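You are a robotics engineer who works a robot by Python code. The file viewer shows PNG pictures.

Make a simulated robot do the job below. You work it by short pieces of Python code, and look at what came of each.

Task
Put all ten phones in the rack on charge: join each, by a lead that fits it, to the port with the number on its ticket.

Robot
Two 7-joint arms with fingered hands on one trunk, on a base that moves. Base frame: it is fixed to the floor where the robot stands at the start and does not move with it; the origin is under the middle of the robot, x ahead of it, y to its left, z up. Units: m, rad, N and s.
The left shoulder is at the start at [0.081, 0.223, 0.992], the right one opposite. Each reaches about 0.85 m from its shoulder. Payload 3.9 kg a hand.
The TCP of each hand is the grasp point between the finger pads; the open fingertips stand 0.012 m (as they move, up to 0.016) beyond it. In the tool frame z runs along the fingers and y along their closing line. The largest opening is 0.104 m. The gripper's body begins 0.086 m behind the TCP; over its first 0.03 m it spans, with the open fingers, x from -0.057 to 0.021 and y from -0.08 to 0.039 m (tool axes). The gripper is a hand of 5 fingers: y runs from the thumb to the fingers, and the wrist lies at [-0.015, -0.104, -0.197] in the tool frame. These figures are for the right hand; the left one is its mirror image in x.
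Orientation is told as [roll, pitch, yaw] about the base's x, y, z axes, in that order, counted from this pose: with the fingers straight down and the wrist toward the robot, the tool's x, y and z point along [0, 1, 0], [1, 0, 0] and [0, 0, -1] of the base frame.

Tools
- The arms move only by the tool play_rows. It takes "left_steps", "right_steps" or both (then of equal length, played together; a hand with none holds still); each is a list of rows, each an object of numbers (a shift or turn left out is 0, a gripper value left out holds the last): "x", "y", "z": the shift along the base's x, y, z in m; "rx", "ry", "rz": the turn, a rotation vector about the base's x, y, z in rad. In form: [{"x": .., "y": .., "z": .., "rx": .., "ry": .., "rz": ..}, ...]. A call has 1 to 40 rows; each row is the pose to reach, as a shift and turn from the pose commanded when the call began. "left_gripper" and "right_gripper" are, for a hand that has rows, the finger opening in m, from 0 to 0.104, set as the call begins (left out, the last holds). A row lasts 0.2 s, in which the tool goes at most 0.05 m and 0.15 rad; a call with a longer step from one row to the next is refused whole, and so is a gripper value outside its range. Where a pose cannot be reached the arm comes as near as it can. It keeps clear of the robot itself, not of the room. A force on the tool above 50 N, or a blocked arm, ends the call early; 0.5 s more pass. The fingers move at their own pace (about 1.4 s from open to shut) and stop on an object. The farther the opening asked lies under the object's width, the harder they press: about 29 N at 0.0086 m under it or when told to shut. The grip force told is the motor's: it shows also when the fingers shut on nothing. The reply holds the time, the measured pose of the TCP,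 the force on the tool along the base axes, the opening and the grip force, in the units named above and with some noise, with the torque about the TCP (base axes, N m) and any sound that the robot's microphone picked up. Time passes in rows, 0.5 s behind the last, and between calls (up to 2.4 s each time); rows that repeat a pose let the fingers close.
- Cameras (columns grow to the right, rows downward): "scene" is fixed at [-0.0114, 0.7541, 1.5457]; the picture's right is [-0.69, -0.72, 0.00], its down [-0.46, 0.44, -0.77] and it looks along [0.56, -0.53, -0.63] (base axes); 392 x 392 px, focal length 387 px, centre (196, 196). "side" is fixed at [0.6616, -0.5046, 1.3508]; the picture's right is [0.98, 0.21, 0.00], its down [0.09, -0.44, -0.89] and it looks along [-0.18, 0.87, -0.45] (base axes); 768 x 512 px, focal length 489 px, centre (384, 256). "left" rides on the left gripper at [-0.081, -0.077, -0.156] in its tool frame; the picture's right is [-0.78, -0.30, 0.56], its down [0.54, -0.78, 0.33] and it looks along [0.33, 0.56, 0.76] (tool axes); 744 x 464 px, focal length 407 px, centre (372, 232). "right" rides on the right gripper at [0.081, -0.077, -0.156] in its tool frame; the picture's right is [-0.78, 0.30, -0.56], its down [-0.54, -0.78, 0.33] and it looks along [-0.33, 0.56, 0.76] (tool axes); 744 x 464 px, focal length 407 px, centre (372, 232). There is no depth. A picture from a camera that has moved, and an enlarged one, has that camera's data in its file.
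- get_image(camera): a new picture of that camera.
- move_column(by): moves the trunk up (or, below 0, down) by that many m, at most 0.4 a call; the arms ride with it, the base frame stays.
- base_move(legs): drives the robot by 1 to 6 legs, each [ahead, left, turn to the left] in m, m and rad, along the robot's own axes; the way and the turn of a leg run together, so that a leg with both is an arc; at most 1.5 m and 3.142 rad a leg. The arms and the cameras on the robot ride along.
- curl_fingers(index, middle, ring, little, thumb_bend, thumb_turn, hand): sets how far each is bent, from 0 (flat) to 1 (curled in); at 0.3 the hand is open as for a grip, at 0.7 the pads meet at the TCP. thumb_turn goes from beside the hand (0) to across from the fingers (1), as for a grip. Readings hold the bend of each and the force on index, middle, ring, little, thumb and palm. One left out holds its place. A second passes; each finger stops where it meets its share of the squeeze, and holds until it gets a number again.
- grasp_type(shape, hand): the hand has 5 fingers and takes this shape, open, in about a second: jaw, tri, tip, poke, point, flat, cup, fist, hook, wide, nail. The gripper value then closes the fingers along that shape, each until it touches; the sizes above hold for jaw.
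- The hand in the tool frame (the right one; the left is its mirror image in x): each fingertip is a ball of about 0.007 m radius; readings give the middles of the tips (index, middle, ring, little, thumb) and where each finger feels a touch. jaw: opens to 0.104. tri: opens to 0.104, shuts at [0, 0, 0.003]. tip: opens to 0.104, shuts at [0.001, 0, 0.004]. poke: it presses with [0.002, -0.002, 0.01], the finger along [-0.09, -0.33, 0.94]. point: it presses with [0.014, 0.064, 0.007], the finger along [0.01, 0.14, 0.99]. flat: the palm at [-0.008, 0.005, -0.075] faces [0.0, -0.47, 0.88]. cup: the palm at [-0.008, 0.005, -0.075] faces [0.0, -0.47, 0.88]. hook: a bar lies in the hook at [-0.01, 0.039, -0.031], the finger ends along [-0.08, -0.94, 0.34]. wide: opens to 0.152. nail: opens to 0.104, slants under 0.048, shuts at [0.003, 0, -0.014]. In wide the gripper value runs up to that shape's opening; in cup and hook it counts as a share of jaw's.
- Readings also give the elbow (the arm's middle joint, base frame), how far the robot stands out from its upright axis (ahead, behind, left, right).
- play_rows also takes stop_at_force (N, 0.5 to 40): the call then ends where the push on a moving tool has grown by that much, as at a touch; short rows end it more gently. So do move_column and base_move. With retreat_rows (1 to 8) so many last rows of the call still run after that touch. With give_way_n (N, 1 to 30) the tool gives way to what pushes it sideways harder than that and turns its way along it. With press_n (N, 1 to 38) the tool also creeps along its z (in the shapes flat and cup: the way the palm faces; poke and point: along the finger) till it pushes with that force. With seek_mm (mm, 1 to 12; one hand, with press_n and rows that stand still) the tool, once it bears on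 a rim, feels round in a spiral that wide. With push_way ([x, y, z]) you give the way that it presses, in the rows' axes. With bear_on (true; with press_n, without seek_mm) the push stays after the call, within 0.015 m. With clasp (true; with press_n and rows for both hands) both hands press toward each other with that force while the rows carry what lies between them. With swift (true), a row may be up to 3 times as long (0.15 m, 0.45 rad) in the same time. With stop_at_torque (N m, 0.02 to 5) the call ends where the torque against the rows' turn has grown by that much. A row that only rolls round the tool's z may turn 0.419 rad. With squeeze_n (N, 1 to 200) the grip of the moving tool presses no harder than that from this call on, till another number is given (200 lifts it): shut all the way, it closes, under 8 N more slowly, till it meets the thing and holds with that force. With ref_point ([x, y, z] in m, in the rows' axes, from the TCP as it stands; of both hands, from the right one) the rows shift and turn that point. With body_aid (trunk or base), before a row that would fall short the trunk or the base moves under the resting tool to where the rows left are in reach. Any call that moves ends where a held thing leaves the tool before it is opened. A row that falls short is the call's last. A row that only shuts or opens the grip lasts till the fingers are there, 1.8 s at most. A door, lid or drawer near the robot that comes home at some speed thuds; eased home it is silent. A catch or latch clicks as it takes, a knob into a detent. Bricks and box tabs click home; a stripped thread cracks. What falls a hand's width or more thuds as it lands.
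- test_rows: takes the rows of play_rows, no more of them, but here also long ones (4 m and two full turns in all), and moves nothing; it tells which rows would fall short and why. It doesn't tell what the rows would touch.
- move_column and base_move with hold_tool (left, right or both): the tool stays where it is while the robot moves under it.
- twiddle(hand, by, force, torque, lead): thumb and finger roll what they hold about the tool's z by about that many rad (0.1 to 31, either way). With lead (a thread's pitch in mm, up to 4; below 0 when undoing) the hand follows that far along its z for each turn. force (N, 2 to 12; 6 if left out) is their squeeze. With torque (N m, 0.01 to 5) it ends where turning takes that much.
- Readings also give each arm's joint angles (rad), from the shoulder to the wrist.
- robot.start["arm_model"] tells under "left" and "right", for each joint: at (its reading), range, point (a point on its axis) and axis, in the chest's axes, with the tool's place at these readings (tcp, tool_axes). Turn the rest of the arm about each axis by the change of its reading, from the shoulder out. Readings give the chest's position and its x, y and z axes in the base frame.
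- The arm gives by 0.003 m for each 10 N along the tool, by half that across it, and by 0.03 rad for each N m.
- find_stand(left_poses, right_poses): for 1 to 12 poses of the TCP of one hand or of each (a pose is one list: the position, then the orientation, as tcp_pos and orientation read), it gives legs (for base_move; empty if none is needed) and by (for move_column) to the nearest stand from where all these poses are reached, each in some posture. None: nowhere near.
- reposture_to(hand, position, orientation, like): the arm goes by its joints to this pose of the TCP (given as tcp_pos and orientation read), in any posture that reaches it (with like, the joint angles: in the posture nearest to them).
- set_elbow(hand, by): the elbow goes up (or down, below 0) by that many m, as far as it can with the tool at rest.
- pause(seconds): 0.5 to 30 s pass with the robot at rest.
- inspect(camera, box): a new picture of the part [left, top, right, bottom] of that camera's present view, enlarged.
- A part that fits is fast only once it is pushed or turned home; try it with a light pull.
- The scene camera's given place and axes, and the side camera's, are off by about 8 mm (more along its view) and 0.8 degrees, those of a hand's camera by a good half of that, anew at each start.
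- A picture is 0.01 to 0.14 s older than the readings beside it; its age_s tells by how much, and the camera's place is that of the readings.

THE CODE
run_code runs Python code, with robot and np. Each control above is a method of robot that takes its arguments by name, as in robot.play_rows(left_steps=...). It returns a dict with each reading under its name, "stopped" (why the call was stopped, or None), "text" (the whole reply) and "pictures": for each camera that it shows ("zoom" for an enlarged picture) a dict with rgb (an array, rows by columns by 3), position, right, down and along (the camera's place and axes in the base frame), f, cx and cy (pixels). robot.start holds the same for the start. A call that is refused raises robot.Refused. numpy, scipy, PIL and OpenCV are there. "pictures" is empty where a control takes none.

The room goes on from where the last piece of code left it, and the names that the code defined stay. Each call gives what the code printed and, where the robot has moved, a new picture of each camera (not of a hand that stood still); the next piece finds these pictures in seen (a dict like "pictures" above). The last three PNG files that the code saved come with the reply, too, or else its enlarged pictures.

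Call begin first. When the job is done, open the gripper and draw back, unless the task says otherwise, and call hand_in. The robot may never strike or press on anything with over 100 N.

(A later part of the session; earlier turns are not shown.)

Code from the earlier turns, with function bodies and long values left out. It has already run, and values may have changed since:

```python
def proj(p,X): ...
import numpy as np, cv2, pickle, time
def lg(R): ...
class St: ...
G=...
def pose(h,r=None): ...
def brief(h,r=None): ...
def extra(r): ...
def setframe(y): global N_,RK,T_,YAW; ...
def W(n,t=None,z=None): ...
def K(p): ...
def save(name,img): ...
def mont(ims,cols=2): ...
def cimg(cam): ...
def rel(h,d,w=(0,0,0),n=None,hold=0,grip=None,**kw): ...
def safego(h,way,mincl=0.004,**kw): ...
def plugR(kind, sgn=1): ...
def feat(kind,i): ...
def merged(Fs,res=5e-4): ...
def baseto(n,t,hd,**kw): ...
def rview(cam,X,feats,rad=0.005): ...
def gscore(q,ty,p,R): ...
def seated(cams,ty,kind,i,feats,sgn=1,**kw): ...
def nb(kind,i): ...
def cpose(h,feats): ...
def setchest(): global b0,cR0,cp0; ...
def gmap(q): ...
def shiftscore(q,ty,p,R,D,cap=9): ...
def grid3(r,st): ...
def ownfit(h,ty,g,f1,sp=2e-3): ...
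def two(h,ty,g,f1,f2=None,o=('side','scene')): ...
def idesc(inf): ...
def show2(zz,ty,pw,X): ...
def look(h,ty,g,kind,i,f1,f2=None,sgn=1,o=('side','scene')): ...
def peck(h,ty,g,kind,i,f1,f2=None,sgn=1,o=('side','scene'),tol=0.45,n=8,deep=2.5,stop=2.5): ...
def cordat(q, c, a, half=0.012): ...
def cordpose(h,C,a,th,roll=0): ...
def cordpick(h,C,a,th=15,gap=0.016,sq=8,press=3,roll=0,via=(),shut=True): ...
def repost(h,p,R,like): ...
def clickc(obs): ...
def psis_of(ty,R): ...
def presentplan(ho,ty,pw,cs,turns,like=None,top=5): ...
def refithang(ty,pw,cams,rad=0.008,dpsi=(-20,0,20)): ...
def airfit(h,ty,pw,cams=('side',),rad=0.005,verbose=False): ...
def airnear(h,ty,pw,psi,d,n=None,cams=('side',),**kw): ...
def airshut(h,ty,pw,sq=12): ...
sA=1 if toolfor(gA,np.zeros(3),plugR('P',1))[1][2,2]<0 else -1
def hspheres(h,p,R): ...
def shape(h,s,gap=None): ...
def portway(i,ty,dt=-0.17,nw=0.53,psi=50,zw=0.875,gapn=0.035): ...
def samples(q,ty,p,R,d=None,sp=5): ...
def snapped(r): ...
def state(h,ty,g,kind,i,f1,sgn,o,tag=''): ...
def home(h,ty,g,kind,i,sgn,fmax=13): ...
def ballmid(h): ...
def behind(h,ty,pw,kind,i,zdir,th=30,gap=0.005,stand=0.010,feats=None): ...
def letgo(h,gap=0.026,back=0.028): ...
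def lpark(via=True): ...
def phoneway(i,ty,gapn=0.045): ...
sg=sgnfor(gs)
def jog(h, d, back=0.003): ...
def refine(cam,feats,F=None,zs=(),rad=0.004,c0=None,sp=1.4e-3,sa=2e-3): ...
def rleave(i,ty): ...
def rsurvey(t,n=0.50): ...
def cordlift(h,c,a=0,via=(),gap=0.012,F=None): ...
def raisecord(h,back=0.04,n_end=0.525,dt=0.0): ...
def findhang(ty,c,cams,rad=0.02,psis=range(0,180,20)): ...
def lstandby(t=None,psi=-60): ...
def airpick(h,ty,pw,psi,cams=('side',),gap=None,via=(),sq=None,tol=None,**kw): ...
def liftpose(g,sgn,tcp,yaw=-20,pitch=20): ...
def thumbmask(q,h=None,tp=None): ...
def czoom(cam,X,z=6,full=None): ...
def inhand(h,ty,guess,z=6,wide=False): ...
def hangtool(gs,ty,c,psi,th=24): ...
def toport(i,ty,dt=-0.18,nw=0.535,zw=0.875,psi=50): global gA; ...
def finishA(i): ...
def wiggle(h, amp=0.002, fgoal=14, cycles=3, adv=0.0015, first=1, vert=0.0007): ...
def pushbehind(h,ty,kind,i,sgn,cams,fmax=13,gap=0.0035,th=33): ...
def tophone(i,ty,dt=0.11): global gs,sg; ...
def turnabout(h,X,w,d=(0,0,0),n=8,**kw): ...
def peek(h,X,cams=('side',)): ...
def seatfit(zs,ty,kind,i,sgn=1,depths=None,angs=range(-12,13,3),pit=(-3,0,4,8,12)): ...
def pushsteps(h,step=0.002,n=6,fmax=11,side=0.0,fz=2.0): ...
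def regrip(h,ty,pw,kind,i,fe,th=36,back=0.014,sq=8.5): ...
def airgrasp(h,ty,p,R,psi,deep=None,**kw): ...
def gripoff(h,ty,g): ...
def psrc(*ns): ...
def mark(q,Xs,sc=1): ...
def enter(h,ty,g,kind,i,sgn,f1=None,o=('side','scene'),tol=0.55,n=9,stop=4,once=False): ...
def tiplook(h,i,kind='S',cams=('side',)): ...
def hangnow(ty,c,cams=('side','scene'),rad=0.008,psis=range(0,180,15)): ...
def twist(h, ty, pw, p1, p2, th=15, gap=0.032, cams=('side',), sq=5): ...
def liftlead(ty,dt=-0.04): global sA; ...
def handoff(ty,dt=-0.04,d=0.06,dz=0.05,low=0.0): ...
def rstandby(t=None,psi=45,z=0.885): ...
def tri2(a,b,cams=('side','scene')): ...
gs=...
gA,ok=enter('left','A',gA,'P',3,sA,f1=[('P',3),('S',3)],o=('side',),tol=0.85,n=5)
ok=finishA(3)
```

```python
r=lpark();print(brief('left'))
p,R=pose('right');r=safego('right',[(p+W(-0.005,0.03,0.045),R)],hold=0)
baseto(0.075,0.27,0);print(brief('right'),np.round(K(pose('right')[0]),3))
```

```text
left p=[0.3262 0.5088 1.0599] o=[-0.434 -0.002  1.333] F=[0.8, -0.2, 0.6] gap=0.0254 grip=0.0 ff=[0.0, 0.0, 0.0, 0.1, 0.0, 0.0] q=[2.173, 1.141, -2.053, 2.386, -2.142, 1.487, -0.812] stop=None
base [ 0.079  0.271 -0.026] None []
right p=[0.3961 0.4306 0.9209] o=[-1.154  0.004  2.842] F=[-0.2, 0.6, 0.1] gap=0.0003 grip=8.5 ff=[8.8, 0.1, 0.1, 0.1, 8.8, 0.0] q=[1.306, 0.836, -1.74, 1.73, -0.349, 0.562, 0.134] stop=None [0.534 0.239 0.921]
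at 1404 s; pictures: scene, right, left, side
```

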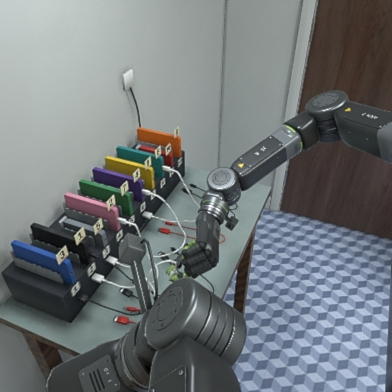

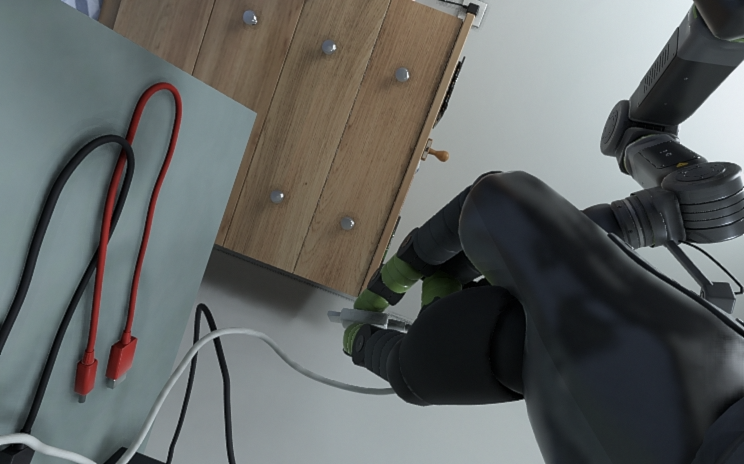

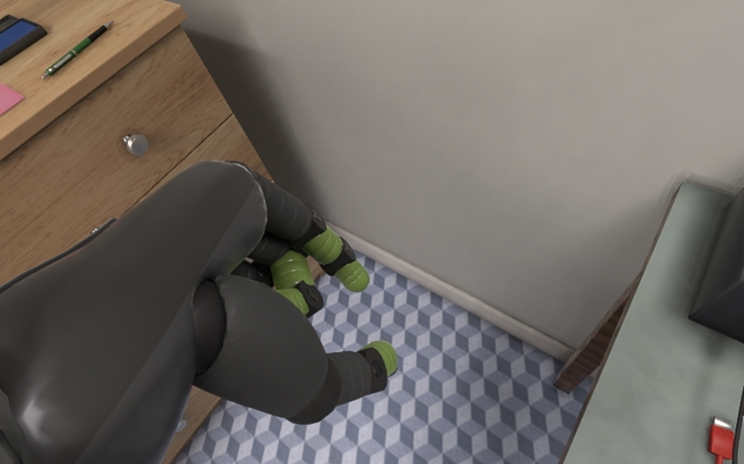

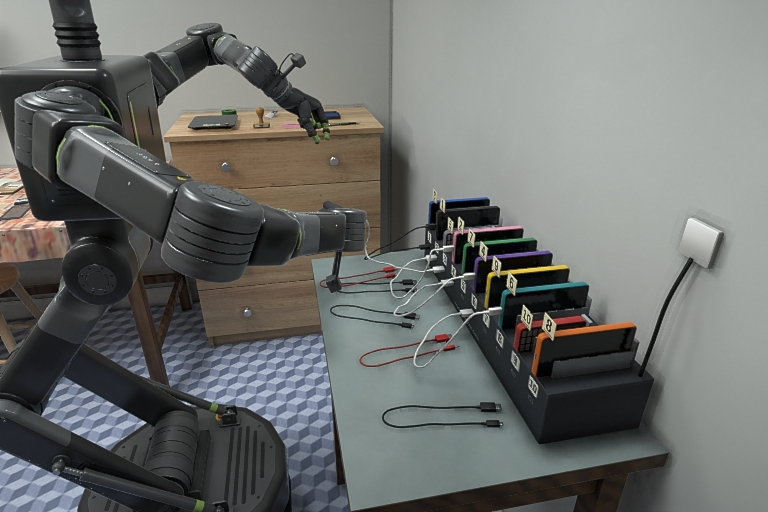

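```python
print([ (k,v) for k,v in G.r.items() if 'stand' in k])
ok=tophone(1,'C',dt=0.105);print(ok)
```

```text
[('stands out', [0.472, 0.363, 0.584, 0.523])]
base [0.074 0.42  0.317] None []
c(tool) [1.1 2.  3.3] axis [ 0.739 -0.097  0.666] y [-0.664  0.06   0.746] 0.92
sim maxerr 0.000 minmarg 0.41 clear 0.003 other 0.193 [ 1.59  0.03 -2.07  1.09 -2.14  1.54  0.01]
right p=[0.4937 0.5556 0.9137] o=[ 0.726  0.058 -1.268] F=[0.7, 0.3, -0.2] gap=0.0002 grip=8.6 ff=[8.7, 0.1, 0.0, 0.1, 8.7, 0.0] q=[1.644, 0.099, -2.1, 1.337, -2.122, 1.616, 0.164] stop=None
c(tool) [0.8 2.2 4. ] axis [ 0.727 -0.088  0.681] y [-0.68   0.046  0.732] 0.91 tip n,t,z [-36.6  -2.5  -1.3]  roll,pitchdown,yaw [ 0.7  1.2 -0.7]
True
at 1414 s; pictures: scene, right, left, side, 3264_zoom.png, 3269_zoom.png
```

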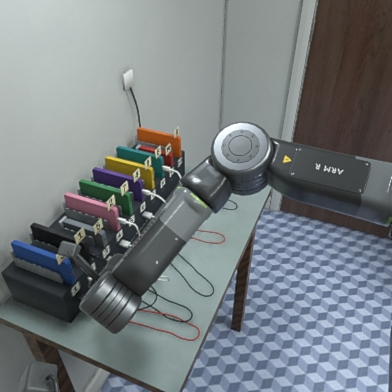

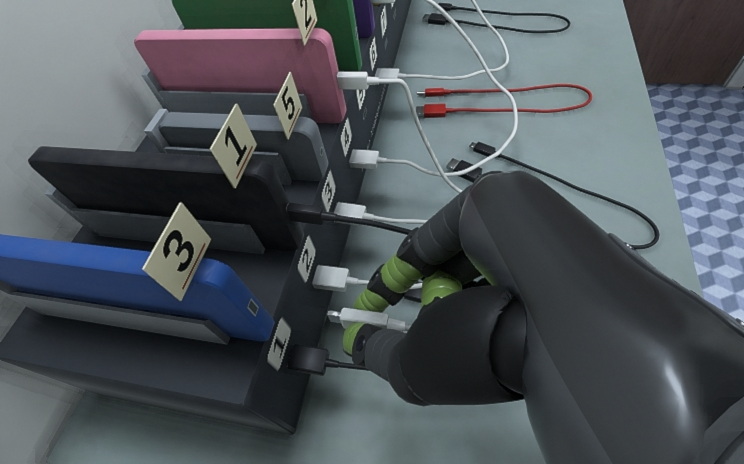

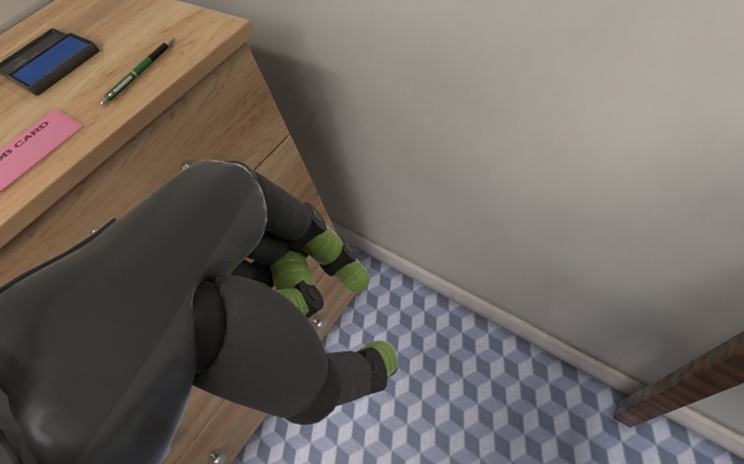

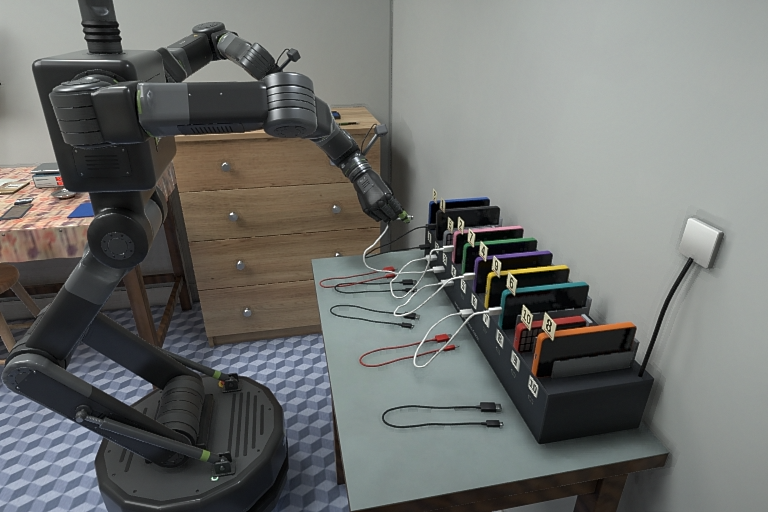

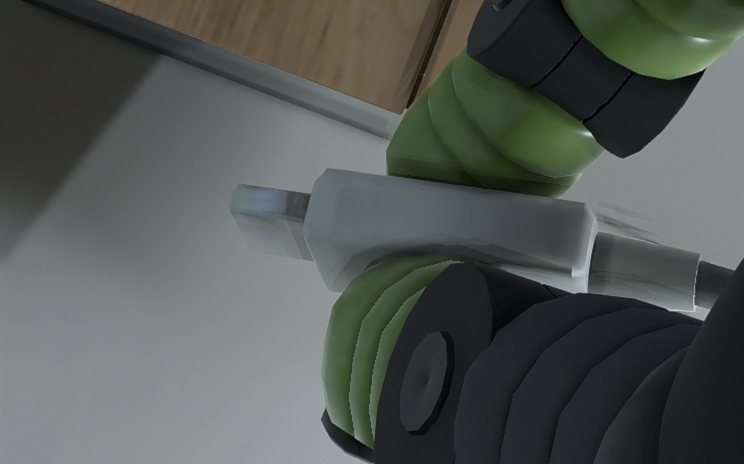

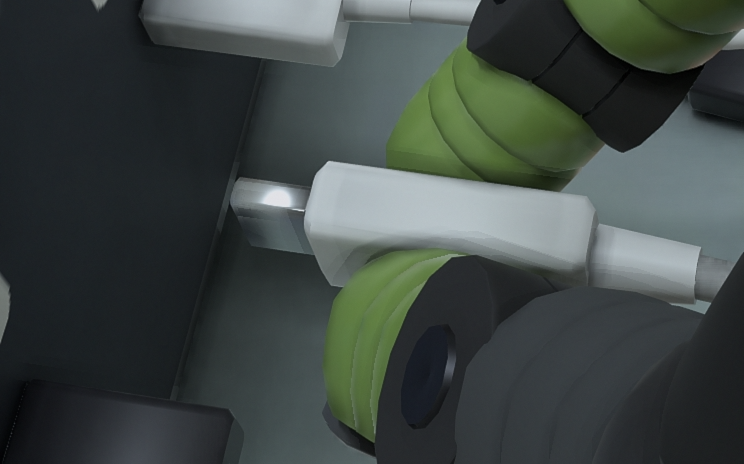

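```python
gs,ok=enter('right','C',gs,'S',1,sg,f1=[('S',1),('S',3),('P',5)],o=('side',),once=True,tol=0.6);print(ok)
```

```text
0 [-58.5   0.8   2. ] tip [-38.6  -1.3  -0.8] rpy [ 0.8  0.8 -0.6] F [ 0.1  0.1 -0.1] ff 8.7 inl 0.88 ref 1 sl -1.3 lat 0.0 sc [7.4]
1 [-24.8   2.9   2.1] tip [-6.1  1.3 -0.7] rpy [-1.1 -0.9  1.8] F [ 0.1 -0.   0. ] ff 8.9 inl 0.79 ref 1 sl 0.0 lat 0.0 sc [7.2]
2 [-22.    1.8   1.3] tip [-3.   0.4 -1. ] rpy [-1.2 -0.1  1.4] F [-0.  -0.1  0.1] ff 8.8 inl 0.82 ref 1 sl 0.6 lat 0.1 sc [7.1]
3 [-22.2   0.5   3.3] tip [-2.8 -2.6  0.9] rpy [ 0.8 -0.1  0.5] F [ 0.  -0.1 -0.3] ff 8.2 inl 0.88 ref 1 sl 0.9 lat 0.1 sc [7.1]
4 [-21.7   1.1   2.3] tip [-2.8  0.4 -0.1] rpy [ 0.3 -0.1  1.2] F [ 0.1  0.  -0.2] ff 8.9 inl 0.85 ref 1 sl 1.0 lat 0.1 sc [7.1]
5 [-16.2   2.4   2. ] tip [1.4 0.  0.1] rpy [-0.4 -0.5  1.1] F [-3.  -0.7 -0.3] ff 9.4 inl 0.81 ref 1 sl 0.0 lat 0.1 sc [6.8]
True
at 1429 s; pictures: scene, right, side, a.png
```

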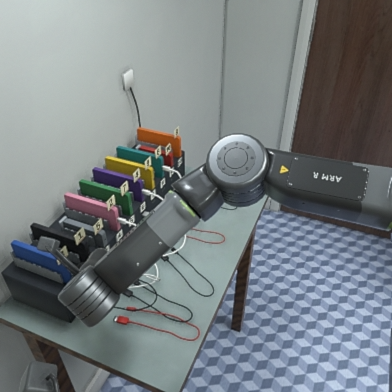

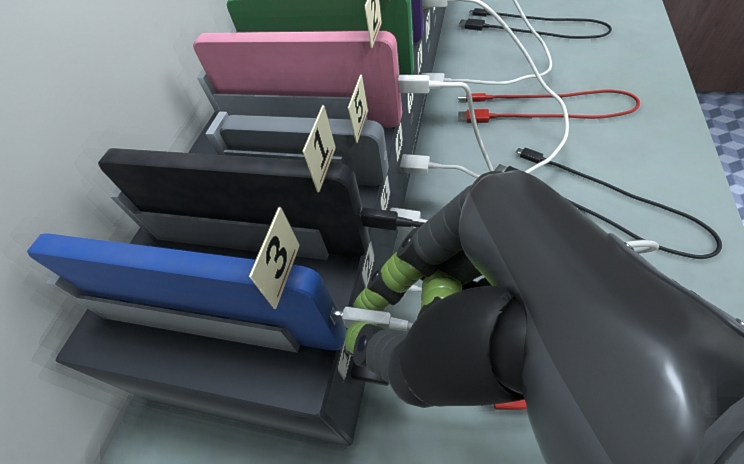

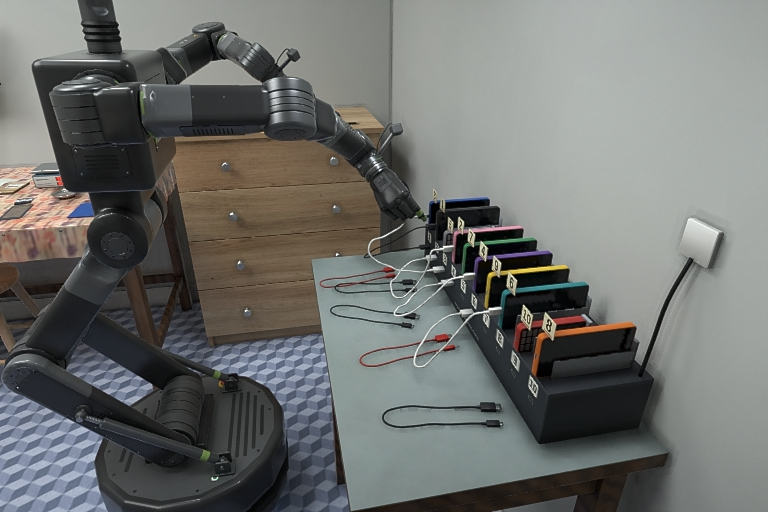

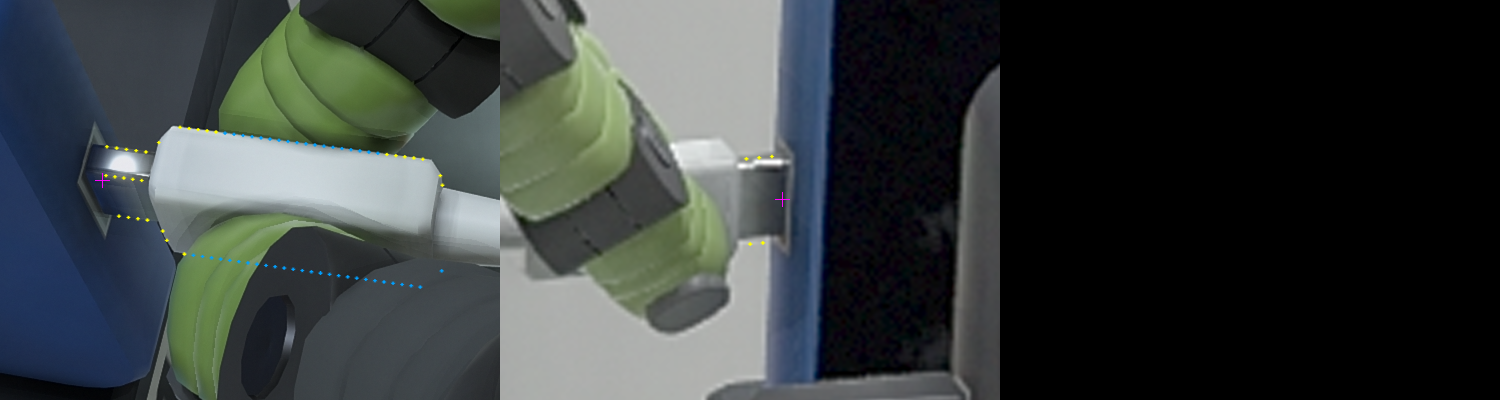

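```python
lib='''
def tiplook(h,i,kind='S',cams=('side',)):
    X=feat(kind,i);q=czoom(h,X-N_*0.004);u,v=proj(q,X-N_*0.003);u=int(np.clip(u,125,619));v=int(np.clip(v,100,364))
    a=cv2.resize(q['rgb'][v-100:v+100,u-125:u+125],(500,400),interpolation=cv2.INTER_CUBIC);out=[(255*(a/255.)**0.75).astype(np.uint8)]
    for c in cams:
        q=czoom(c,X-N_*0.004);u,v=proj(q,X-N_*0.003);u=int(u);v=int(v)
        a=cv2.resize(q['rgb'][v-33:v+33,u-41:u+41],(500,400),interpolation=cv2.INTER_CUBIC);out.append((255*(a/255.)**0.7).astype(np.uint8))
    return out
def pushin(h,ty,i,g,sgn,n=9,fmax=10.5,step=0.0014,kind='S'):
    ims=[];d=np.zeros(2);ok=False
    for k in range(n):
        r=rel(h,W(step,d[0],d[1]),n=3,hold=2);F=K(np.array(r[h+'_mean force']));ok=snapped(r)
        g,zq,pw,inf=inhand(h,ty,g);w=np.degrees(K(lg(pw[1]@plugR(kind,sgn).T)))
        print('  push',np.round(F,1),r[h+'_finger forces'][::4],'rpy',np.round(w,1),'inl %.2f'%inf['inl'],extra(r));ims+=tiplook(h,i,kind)
        if ok or F[0]<-fmax or abs(F[2])>2.8 or abs(w[1])>9 or r[h+'_finger forces'][0]<1:break
        d=np.array([np.clip(w[2]*1e-4,-4e-4,4e-4) if abs(w[2])>2.5 else 0,np.clip(-w[1]*1.6e-4,-8e-4,8e-4) if abs(w[1])>1.5 else 0])
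    save('a.png',mont([cv2.resize(i,(375,300)) for i in ims[-8:]],4));return g,ok
'''
open('/workdir/runs/start0/lib36.py','w').write(lib);exec(lib)
gs,ok=pushin('right','C',1,gs,sg);print(ok)
```

```text
push [-4.5 -0.8 -0.5] [9.0, 9.0] rpy [-0.4 -0.5  1.3] inl 0.87 []
  push [-6.1 -0.6 -0.8] [9.3, 8.8] rpy [-0.4 -0.   0.7] inl 0.88 []
  push [-7.1 -1.1 -1.1] [9.7, 8.4] rpy [ 0.7  2.3 -1.3] inl 0.94 []
  ! ['heard: snap']
  push [-6.  -0.9 -0.5] [9.8, 8.4] rpy [ 1.7  1.2 -2.2] inl 1.00 ['heard: snap']
True
at 1434 s; pictures: scene, right, side, a.png
```

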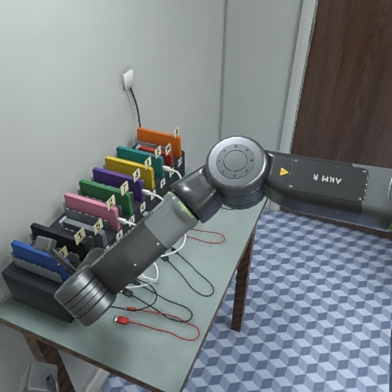

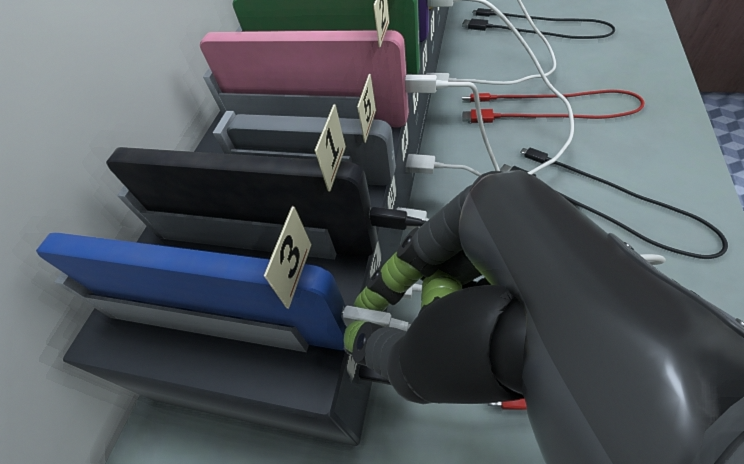

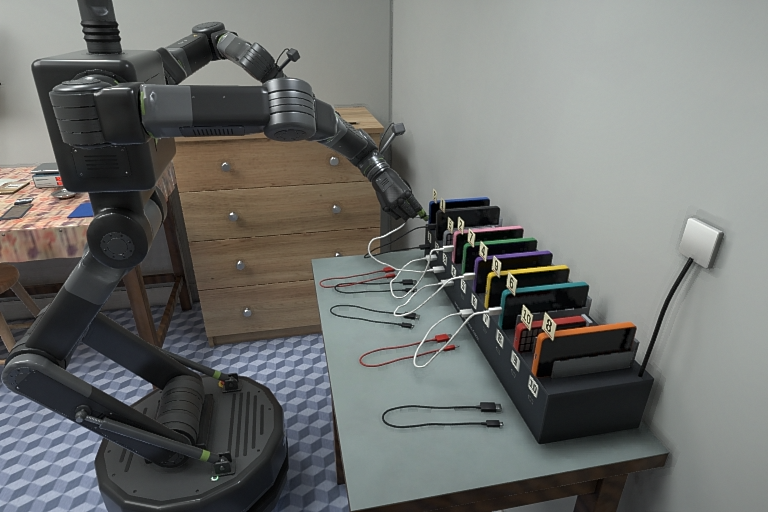

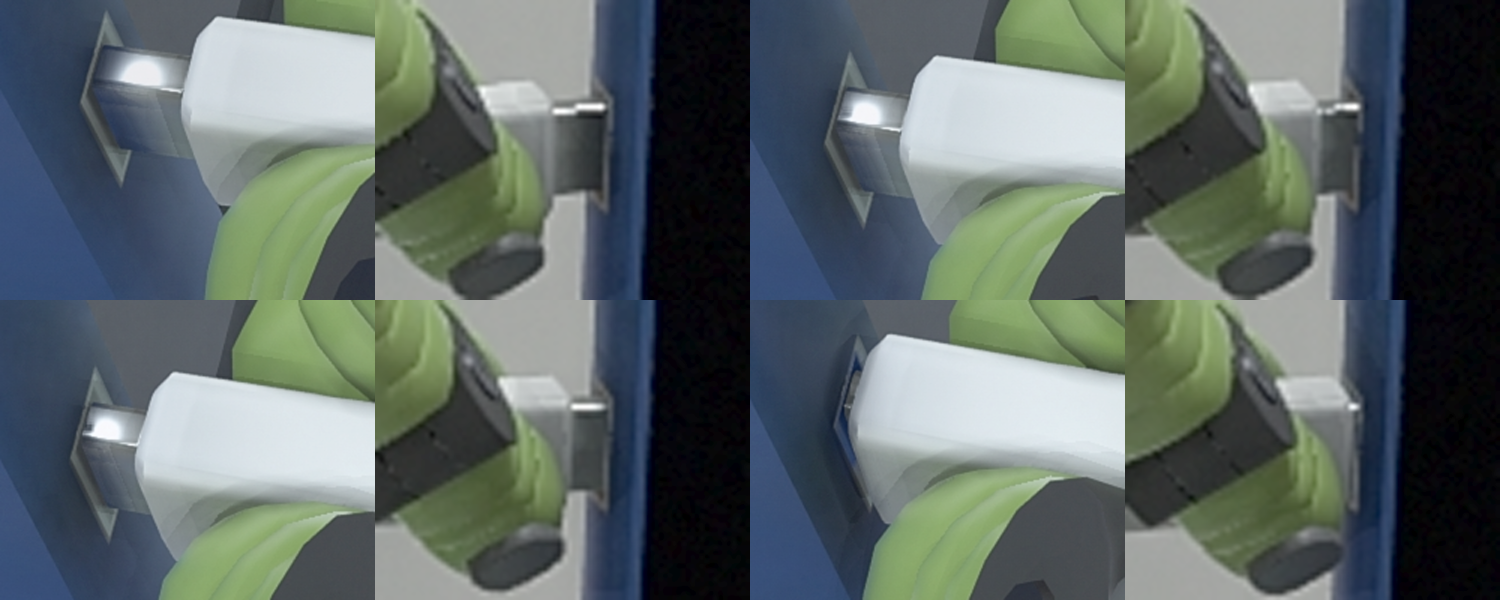

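```python
r=rel('right',N_*0.0012,n=3,hold=2);print(np.round(K(np.array(r['right_mean force'])),1))
pw=rleave(1,'C');G.clip=None
r=rsurvey(0.26,0.46);F1=cimg('right')
save('b.png',merged([F1]))
```

```text
[-6.1 -1.  -0. ]
seated? tip n,t,z [6.8 0.3 0.2]  roll,pitchdown,yaw [ 1.6 -1.5 -0.9] of 6.5 inl 0.97 score 13.8
at 1445 s; pictures: scene, right, side, a.png, b.png
```

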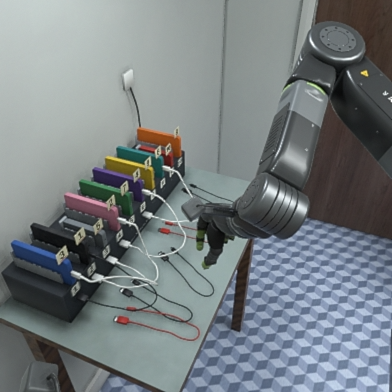

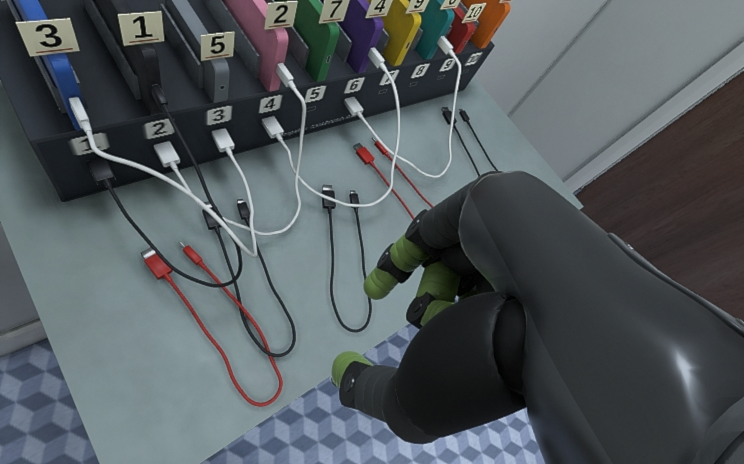

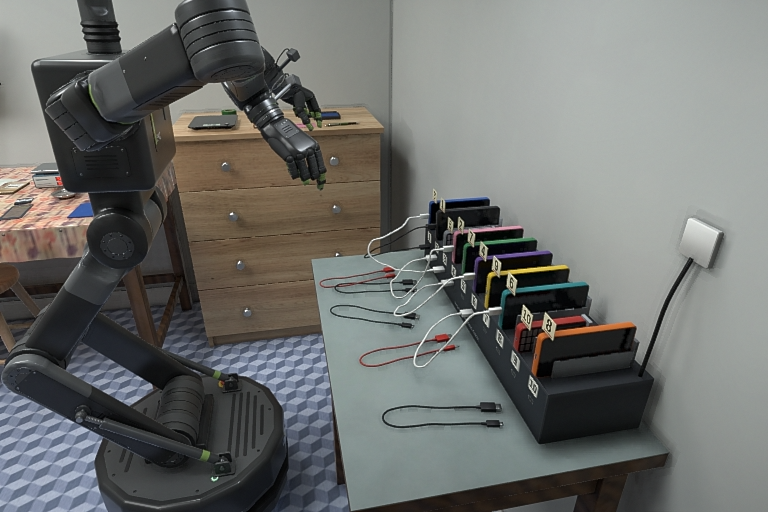

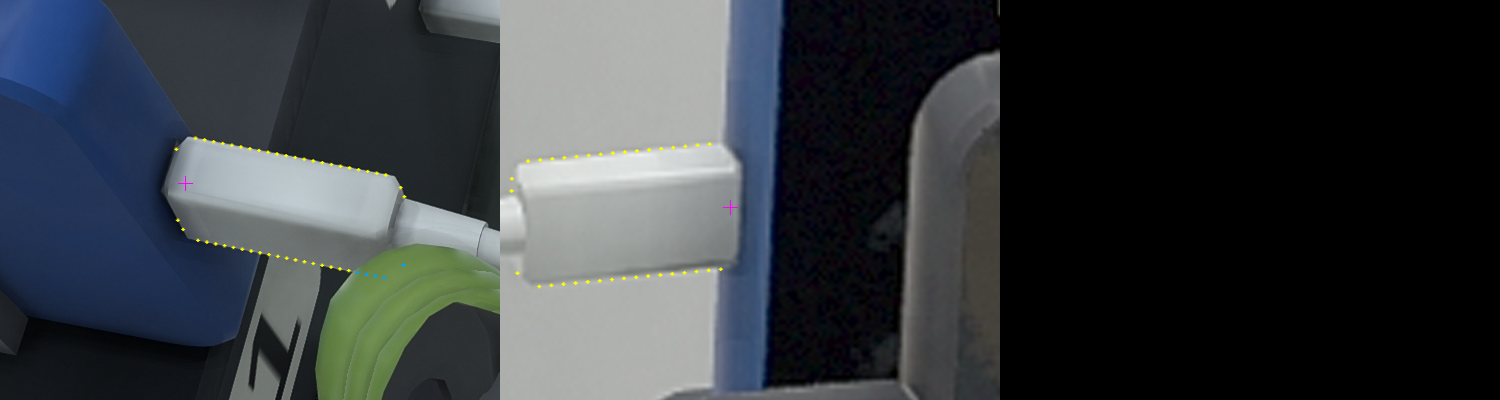

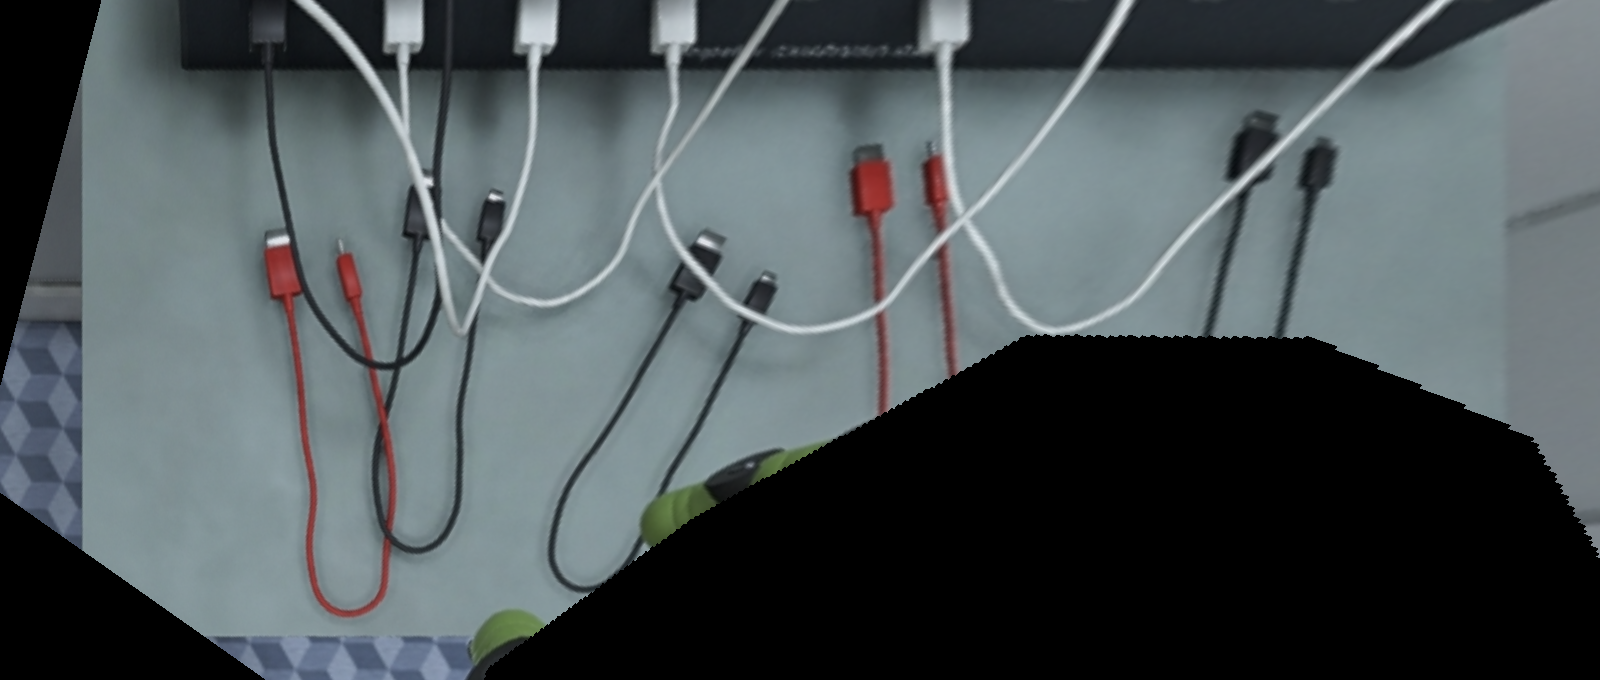

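```python
for n in (0.49,0.51,0.53):
    C,s=cordat(F1,(n,0.291),0);print(np.round(K(C),4),s)
C,s=cordat(F1,(0.515,0.291),0)
baseto(0.03,0.33,0)
ok=cordlift('right',K(C)[:2],a=0,gap=0.012);print(ok,brief('right'))
```

```text
[0.49   0.2897 0.7807] 100.77208712891769
[0.51   0.2891 0.7807] 99.79237427352946
[0.53   0.2887 0.7807] 101.16270164366057
base [ 0.032  0.334 -0.141] None []
cord [0.515  0.2878 0.7807] 68
off [0.4 1.9 1.2] [2.2, 0.1, 0.0, 0.1, 0.2, 0.0] [[0.0064, 0.0165, -0.0068], None, None, None, None]
lift 0.0 [0.1, 0.0] None
True right p=[0.3569 0.4679 0.7963] o=[-0.004  0.002 -1.165] F=[0.4, -0.2, -0.2] gap=0.0 grip=5.2 ff=[0.1, 0.0, 0.0, 0.0, 0.0, 0.0] q=[1.285, -0.035, -1.756, 1.044, -2.03, 1.855, -0.435] stop=None
at 1460 s; pictures: scene, right, left, side, a.png
```

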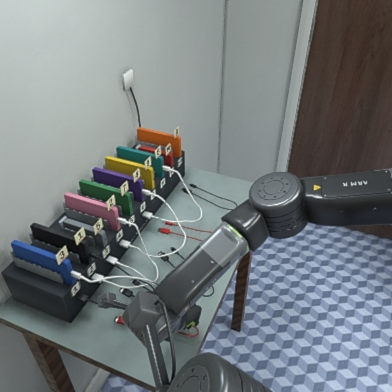

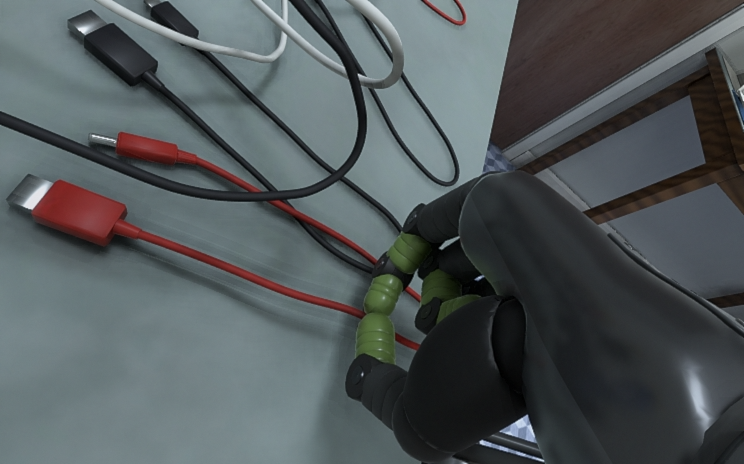

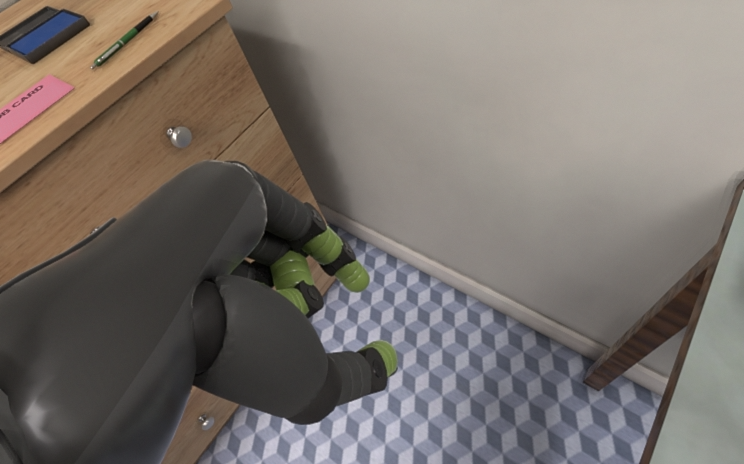

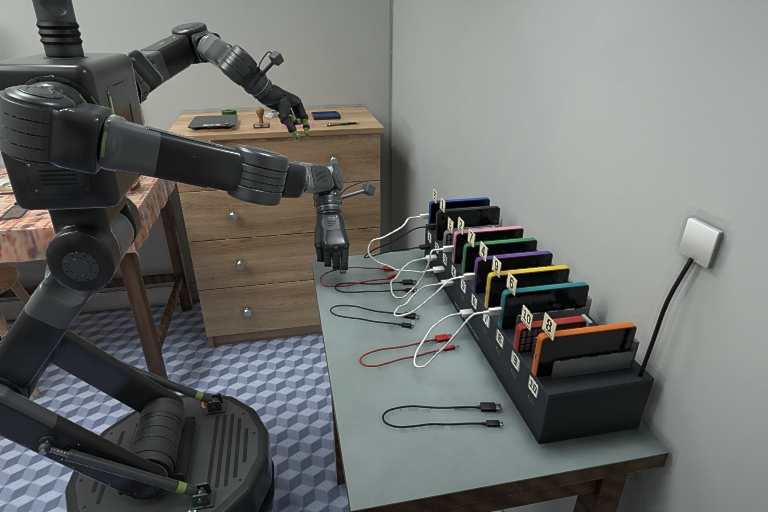

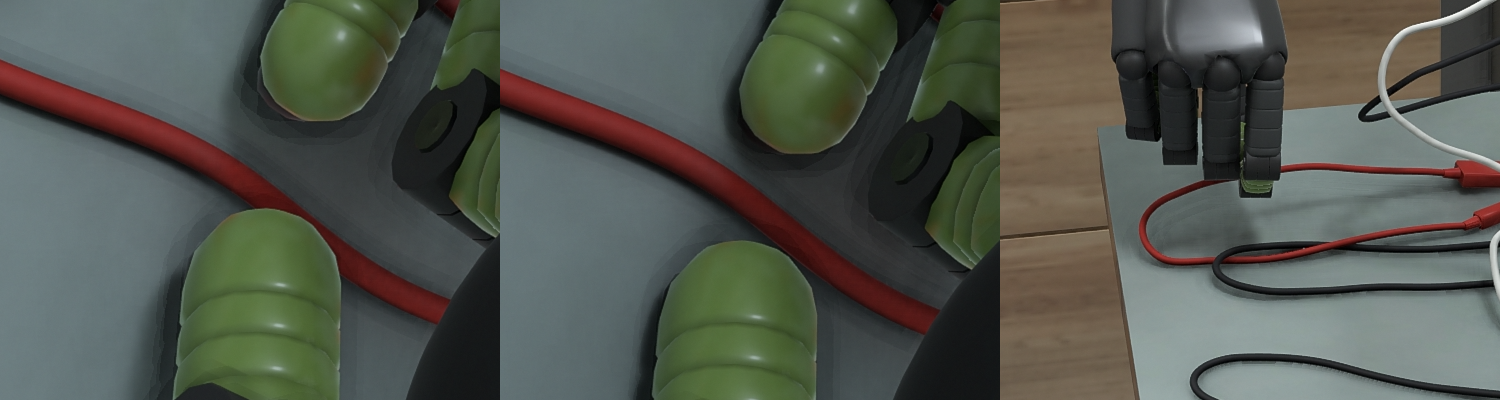

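```python
p,R=pose('right');ims=[]
for d in (W(-0.07,-0.01,0.02),W(-0.11,-0.02,0.07),W(-0.125,-0.025,0.12)):
    r=safego('right',[(p+d,R)],step=0.007,hold=2)
    if r is None:break
    ims.append(cv2.resize(czoom('side',W(0.50,0.26,0.83),z=3.2)['rgb'],(750,500)))
print(brief('right'));save('a.png',mont(ims,2))
```

```text
right p=[0.2516 0.3932 0.916 ] o=[-0.004  0.002 -1.165] F=[-0.1, 0.12, 0.14] gap=0.0 grip=5.5 ff=[0.0, 0.0, 0.0, 0.0, 0.0, 0.0] q=[1.731, 0.133, -1.953, 1.817, -1.478, 1.827, 0.07] stop=None
at 1469 s; pictures: scene, right, side, a.png
```

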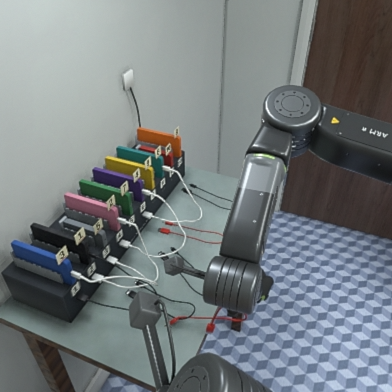

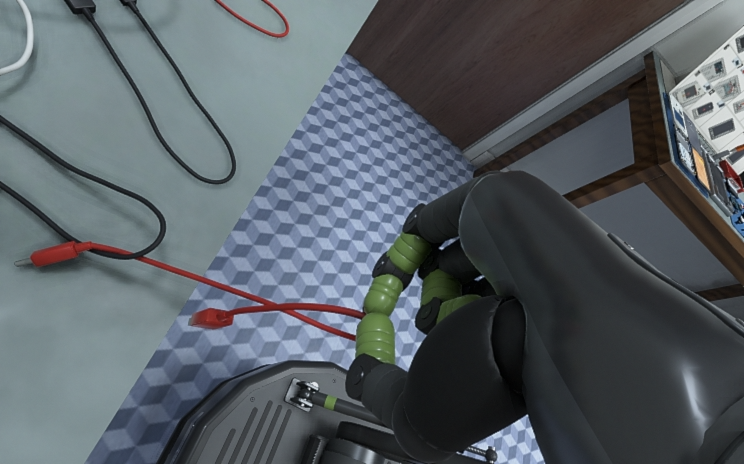

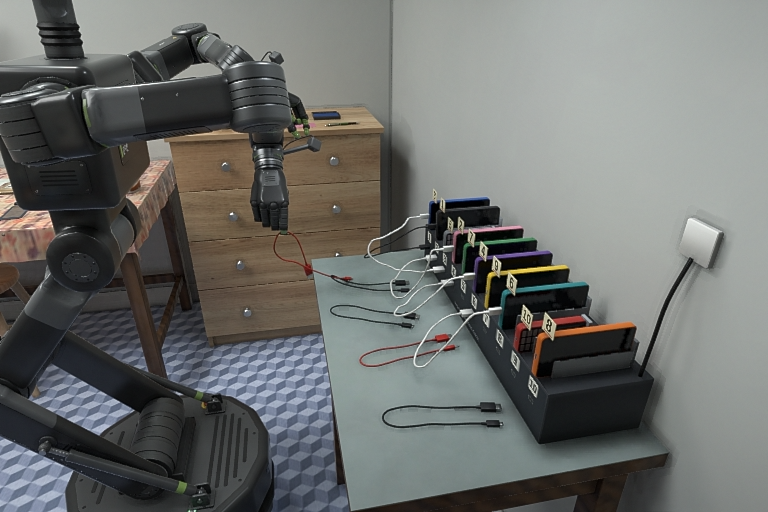

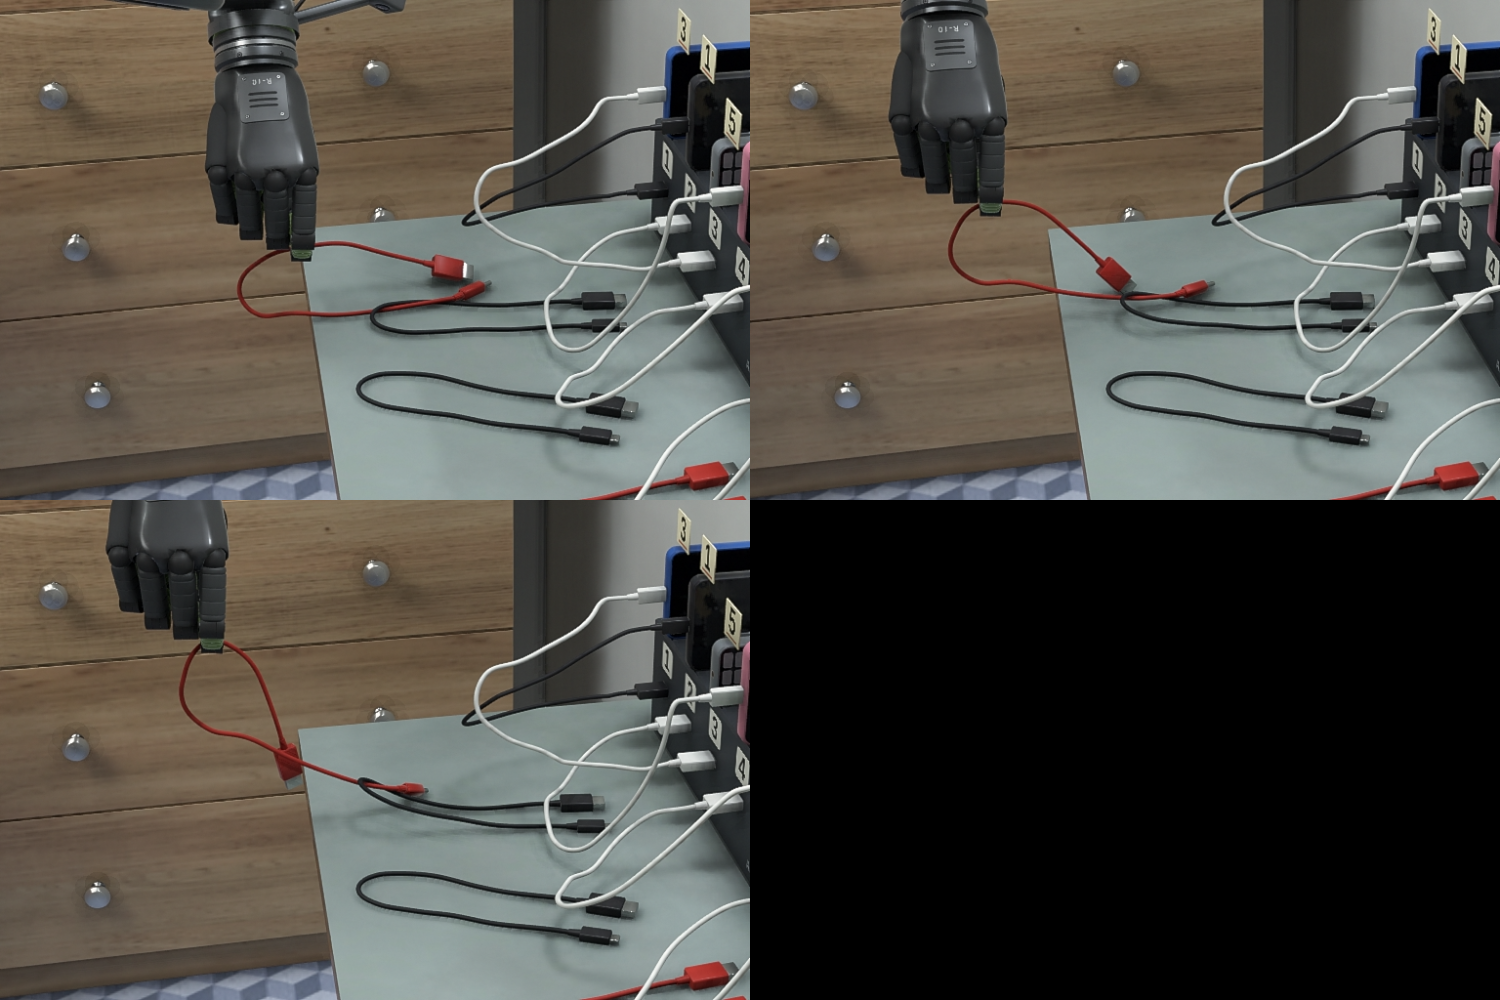

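```python
ims=[]
for d in (W(-0.145,-0.045,0.14),W(-0.16,-0.06,0.16)):
    r=safego('right',[(p+d,R)],step=0.006,hold=2)
    if r is None:break
    ims.append(cv2.resize(czoom('side',W(0.47,0.26,0.85),z=3.2)['rgb'],(750,500)))
print(brief('right'));save('a.png',mont(ims,2))
```

```text
right p=[0.2327 0.3505 0.9585] o=[-0.004  0.    -1.164] F=[0.01, -0.04, 0.18] gap=0.0 grip=5.2 ff=[0.0, 0.0, 0.0, 0.0, 0.0, 0.0] q=[1.887, 0.216, -1.972, 2.03, -1.353, 1.787, 0.145] stop=None
at 1476 s; pictures: scene, right, side, a.png
```

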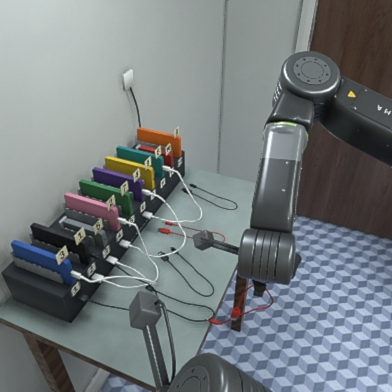

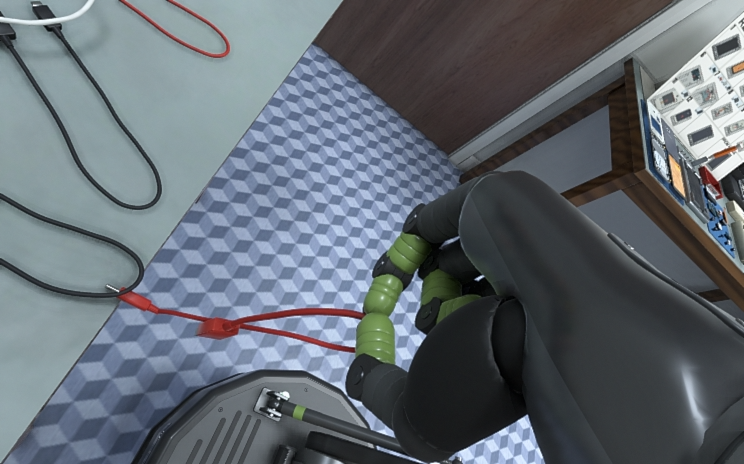

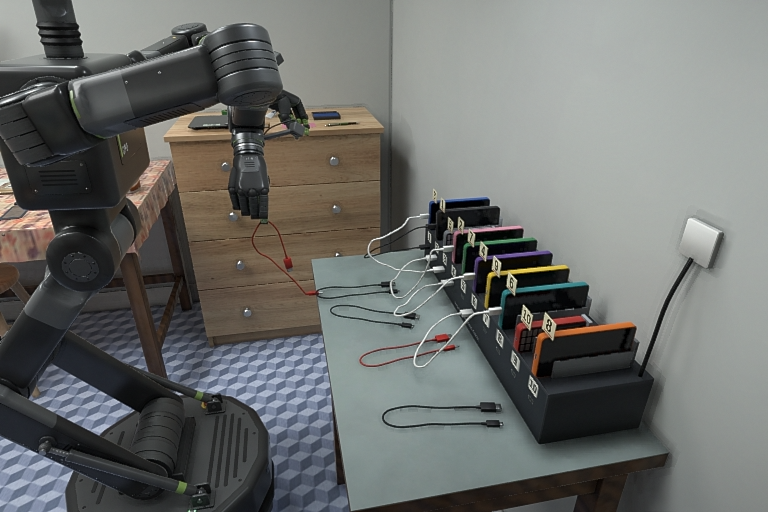

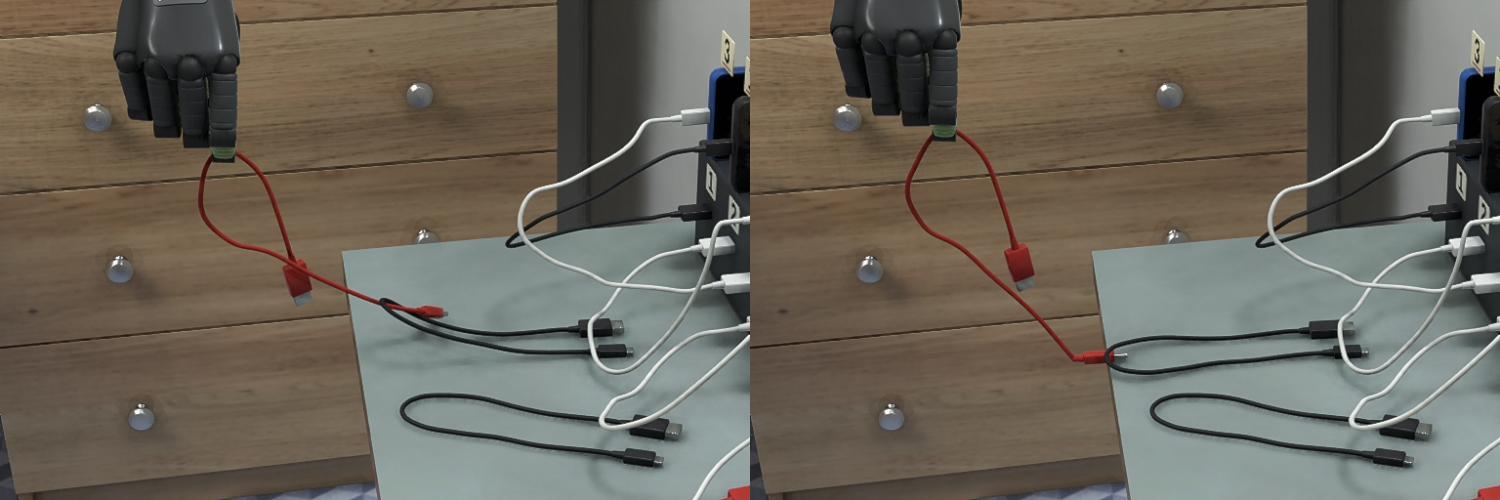

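```python
p,R=pose('right')
r=safego('right',[(p+W(0.0,0,0.02),R),(p+W(0.03,0,0.085),R)],step=0.006,hold=4)
print(brief('right'));save('a.png',czoom('side',W(0.47,0.24,0.88),z=2.6)['rgb'])
```

```text
right p=[0.2612 0.3628 1.0423] o=[-0.004  0.    -1.164] F=[-0.26, 0.06, -0.25] gap=0.0 grip=5.2 ff=[0.0, 0.1, 0.1, 0.1, 0.0, 0.0] q=[2.175, 0.208, -2.019, 1.929, -1.154, 1.766, -0.086] stop=None
at 1481 s; pictures: scene, right, side, a.png
```

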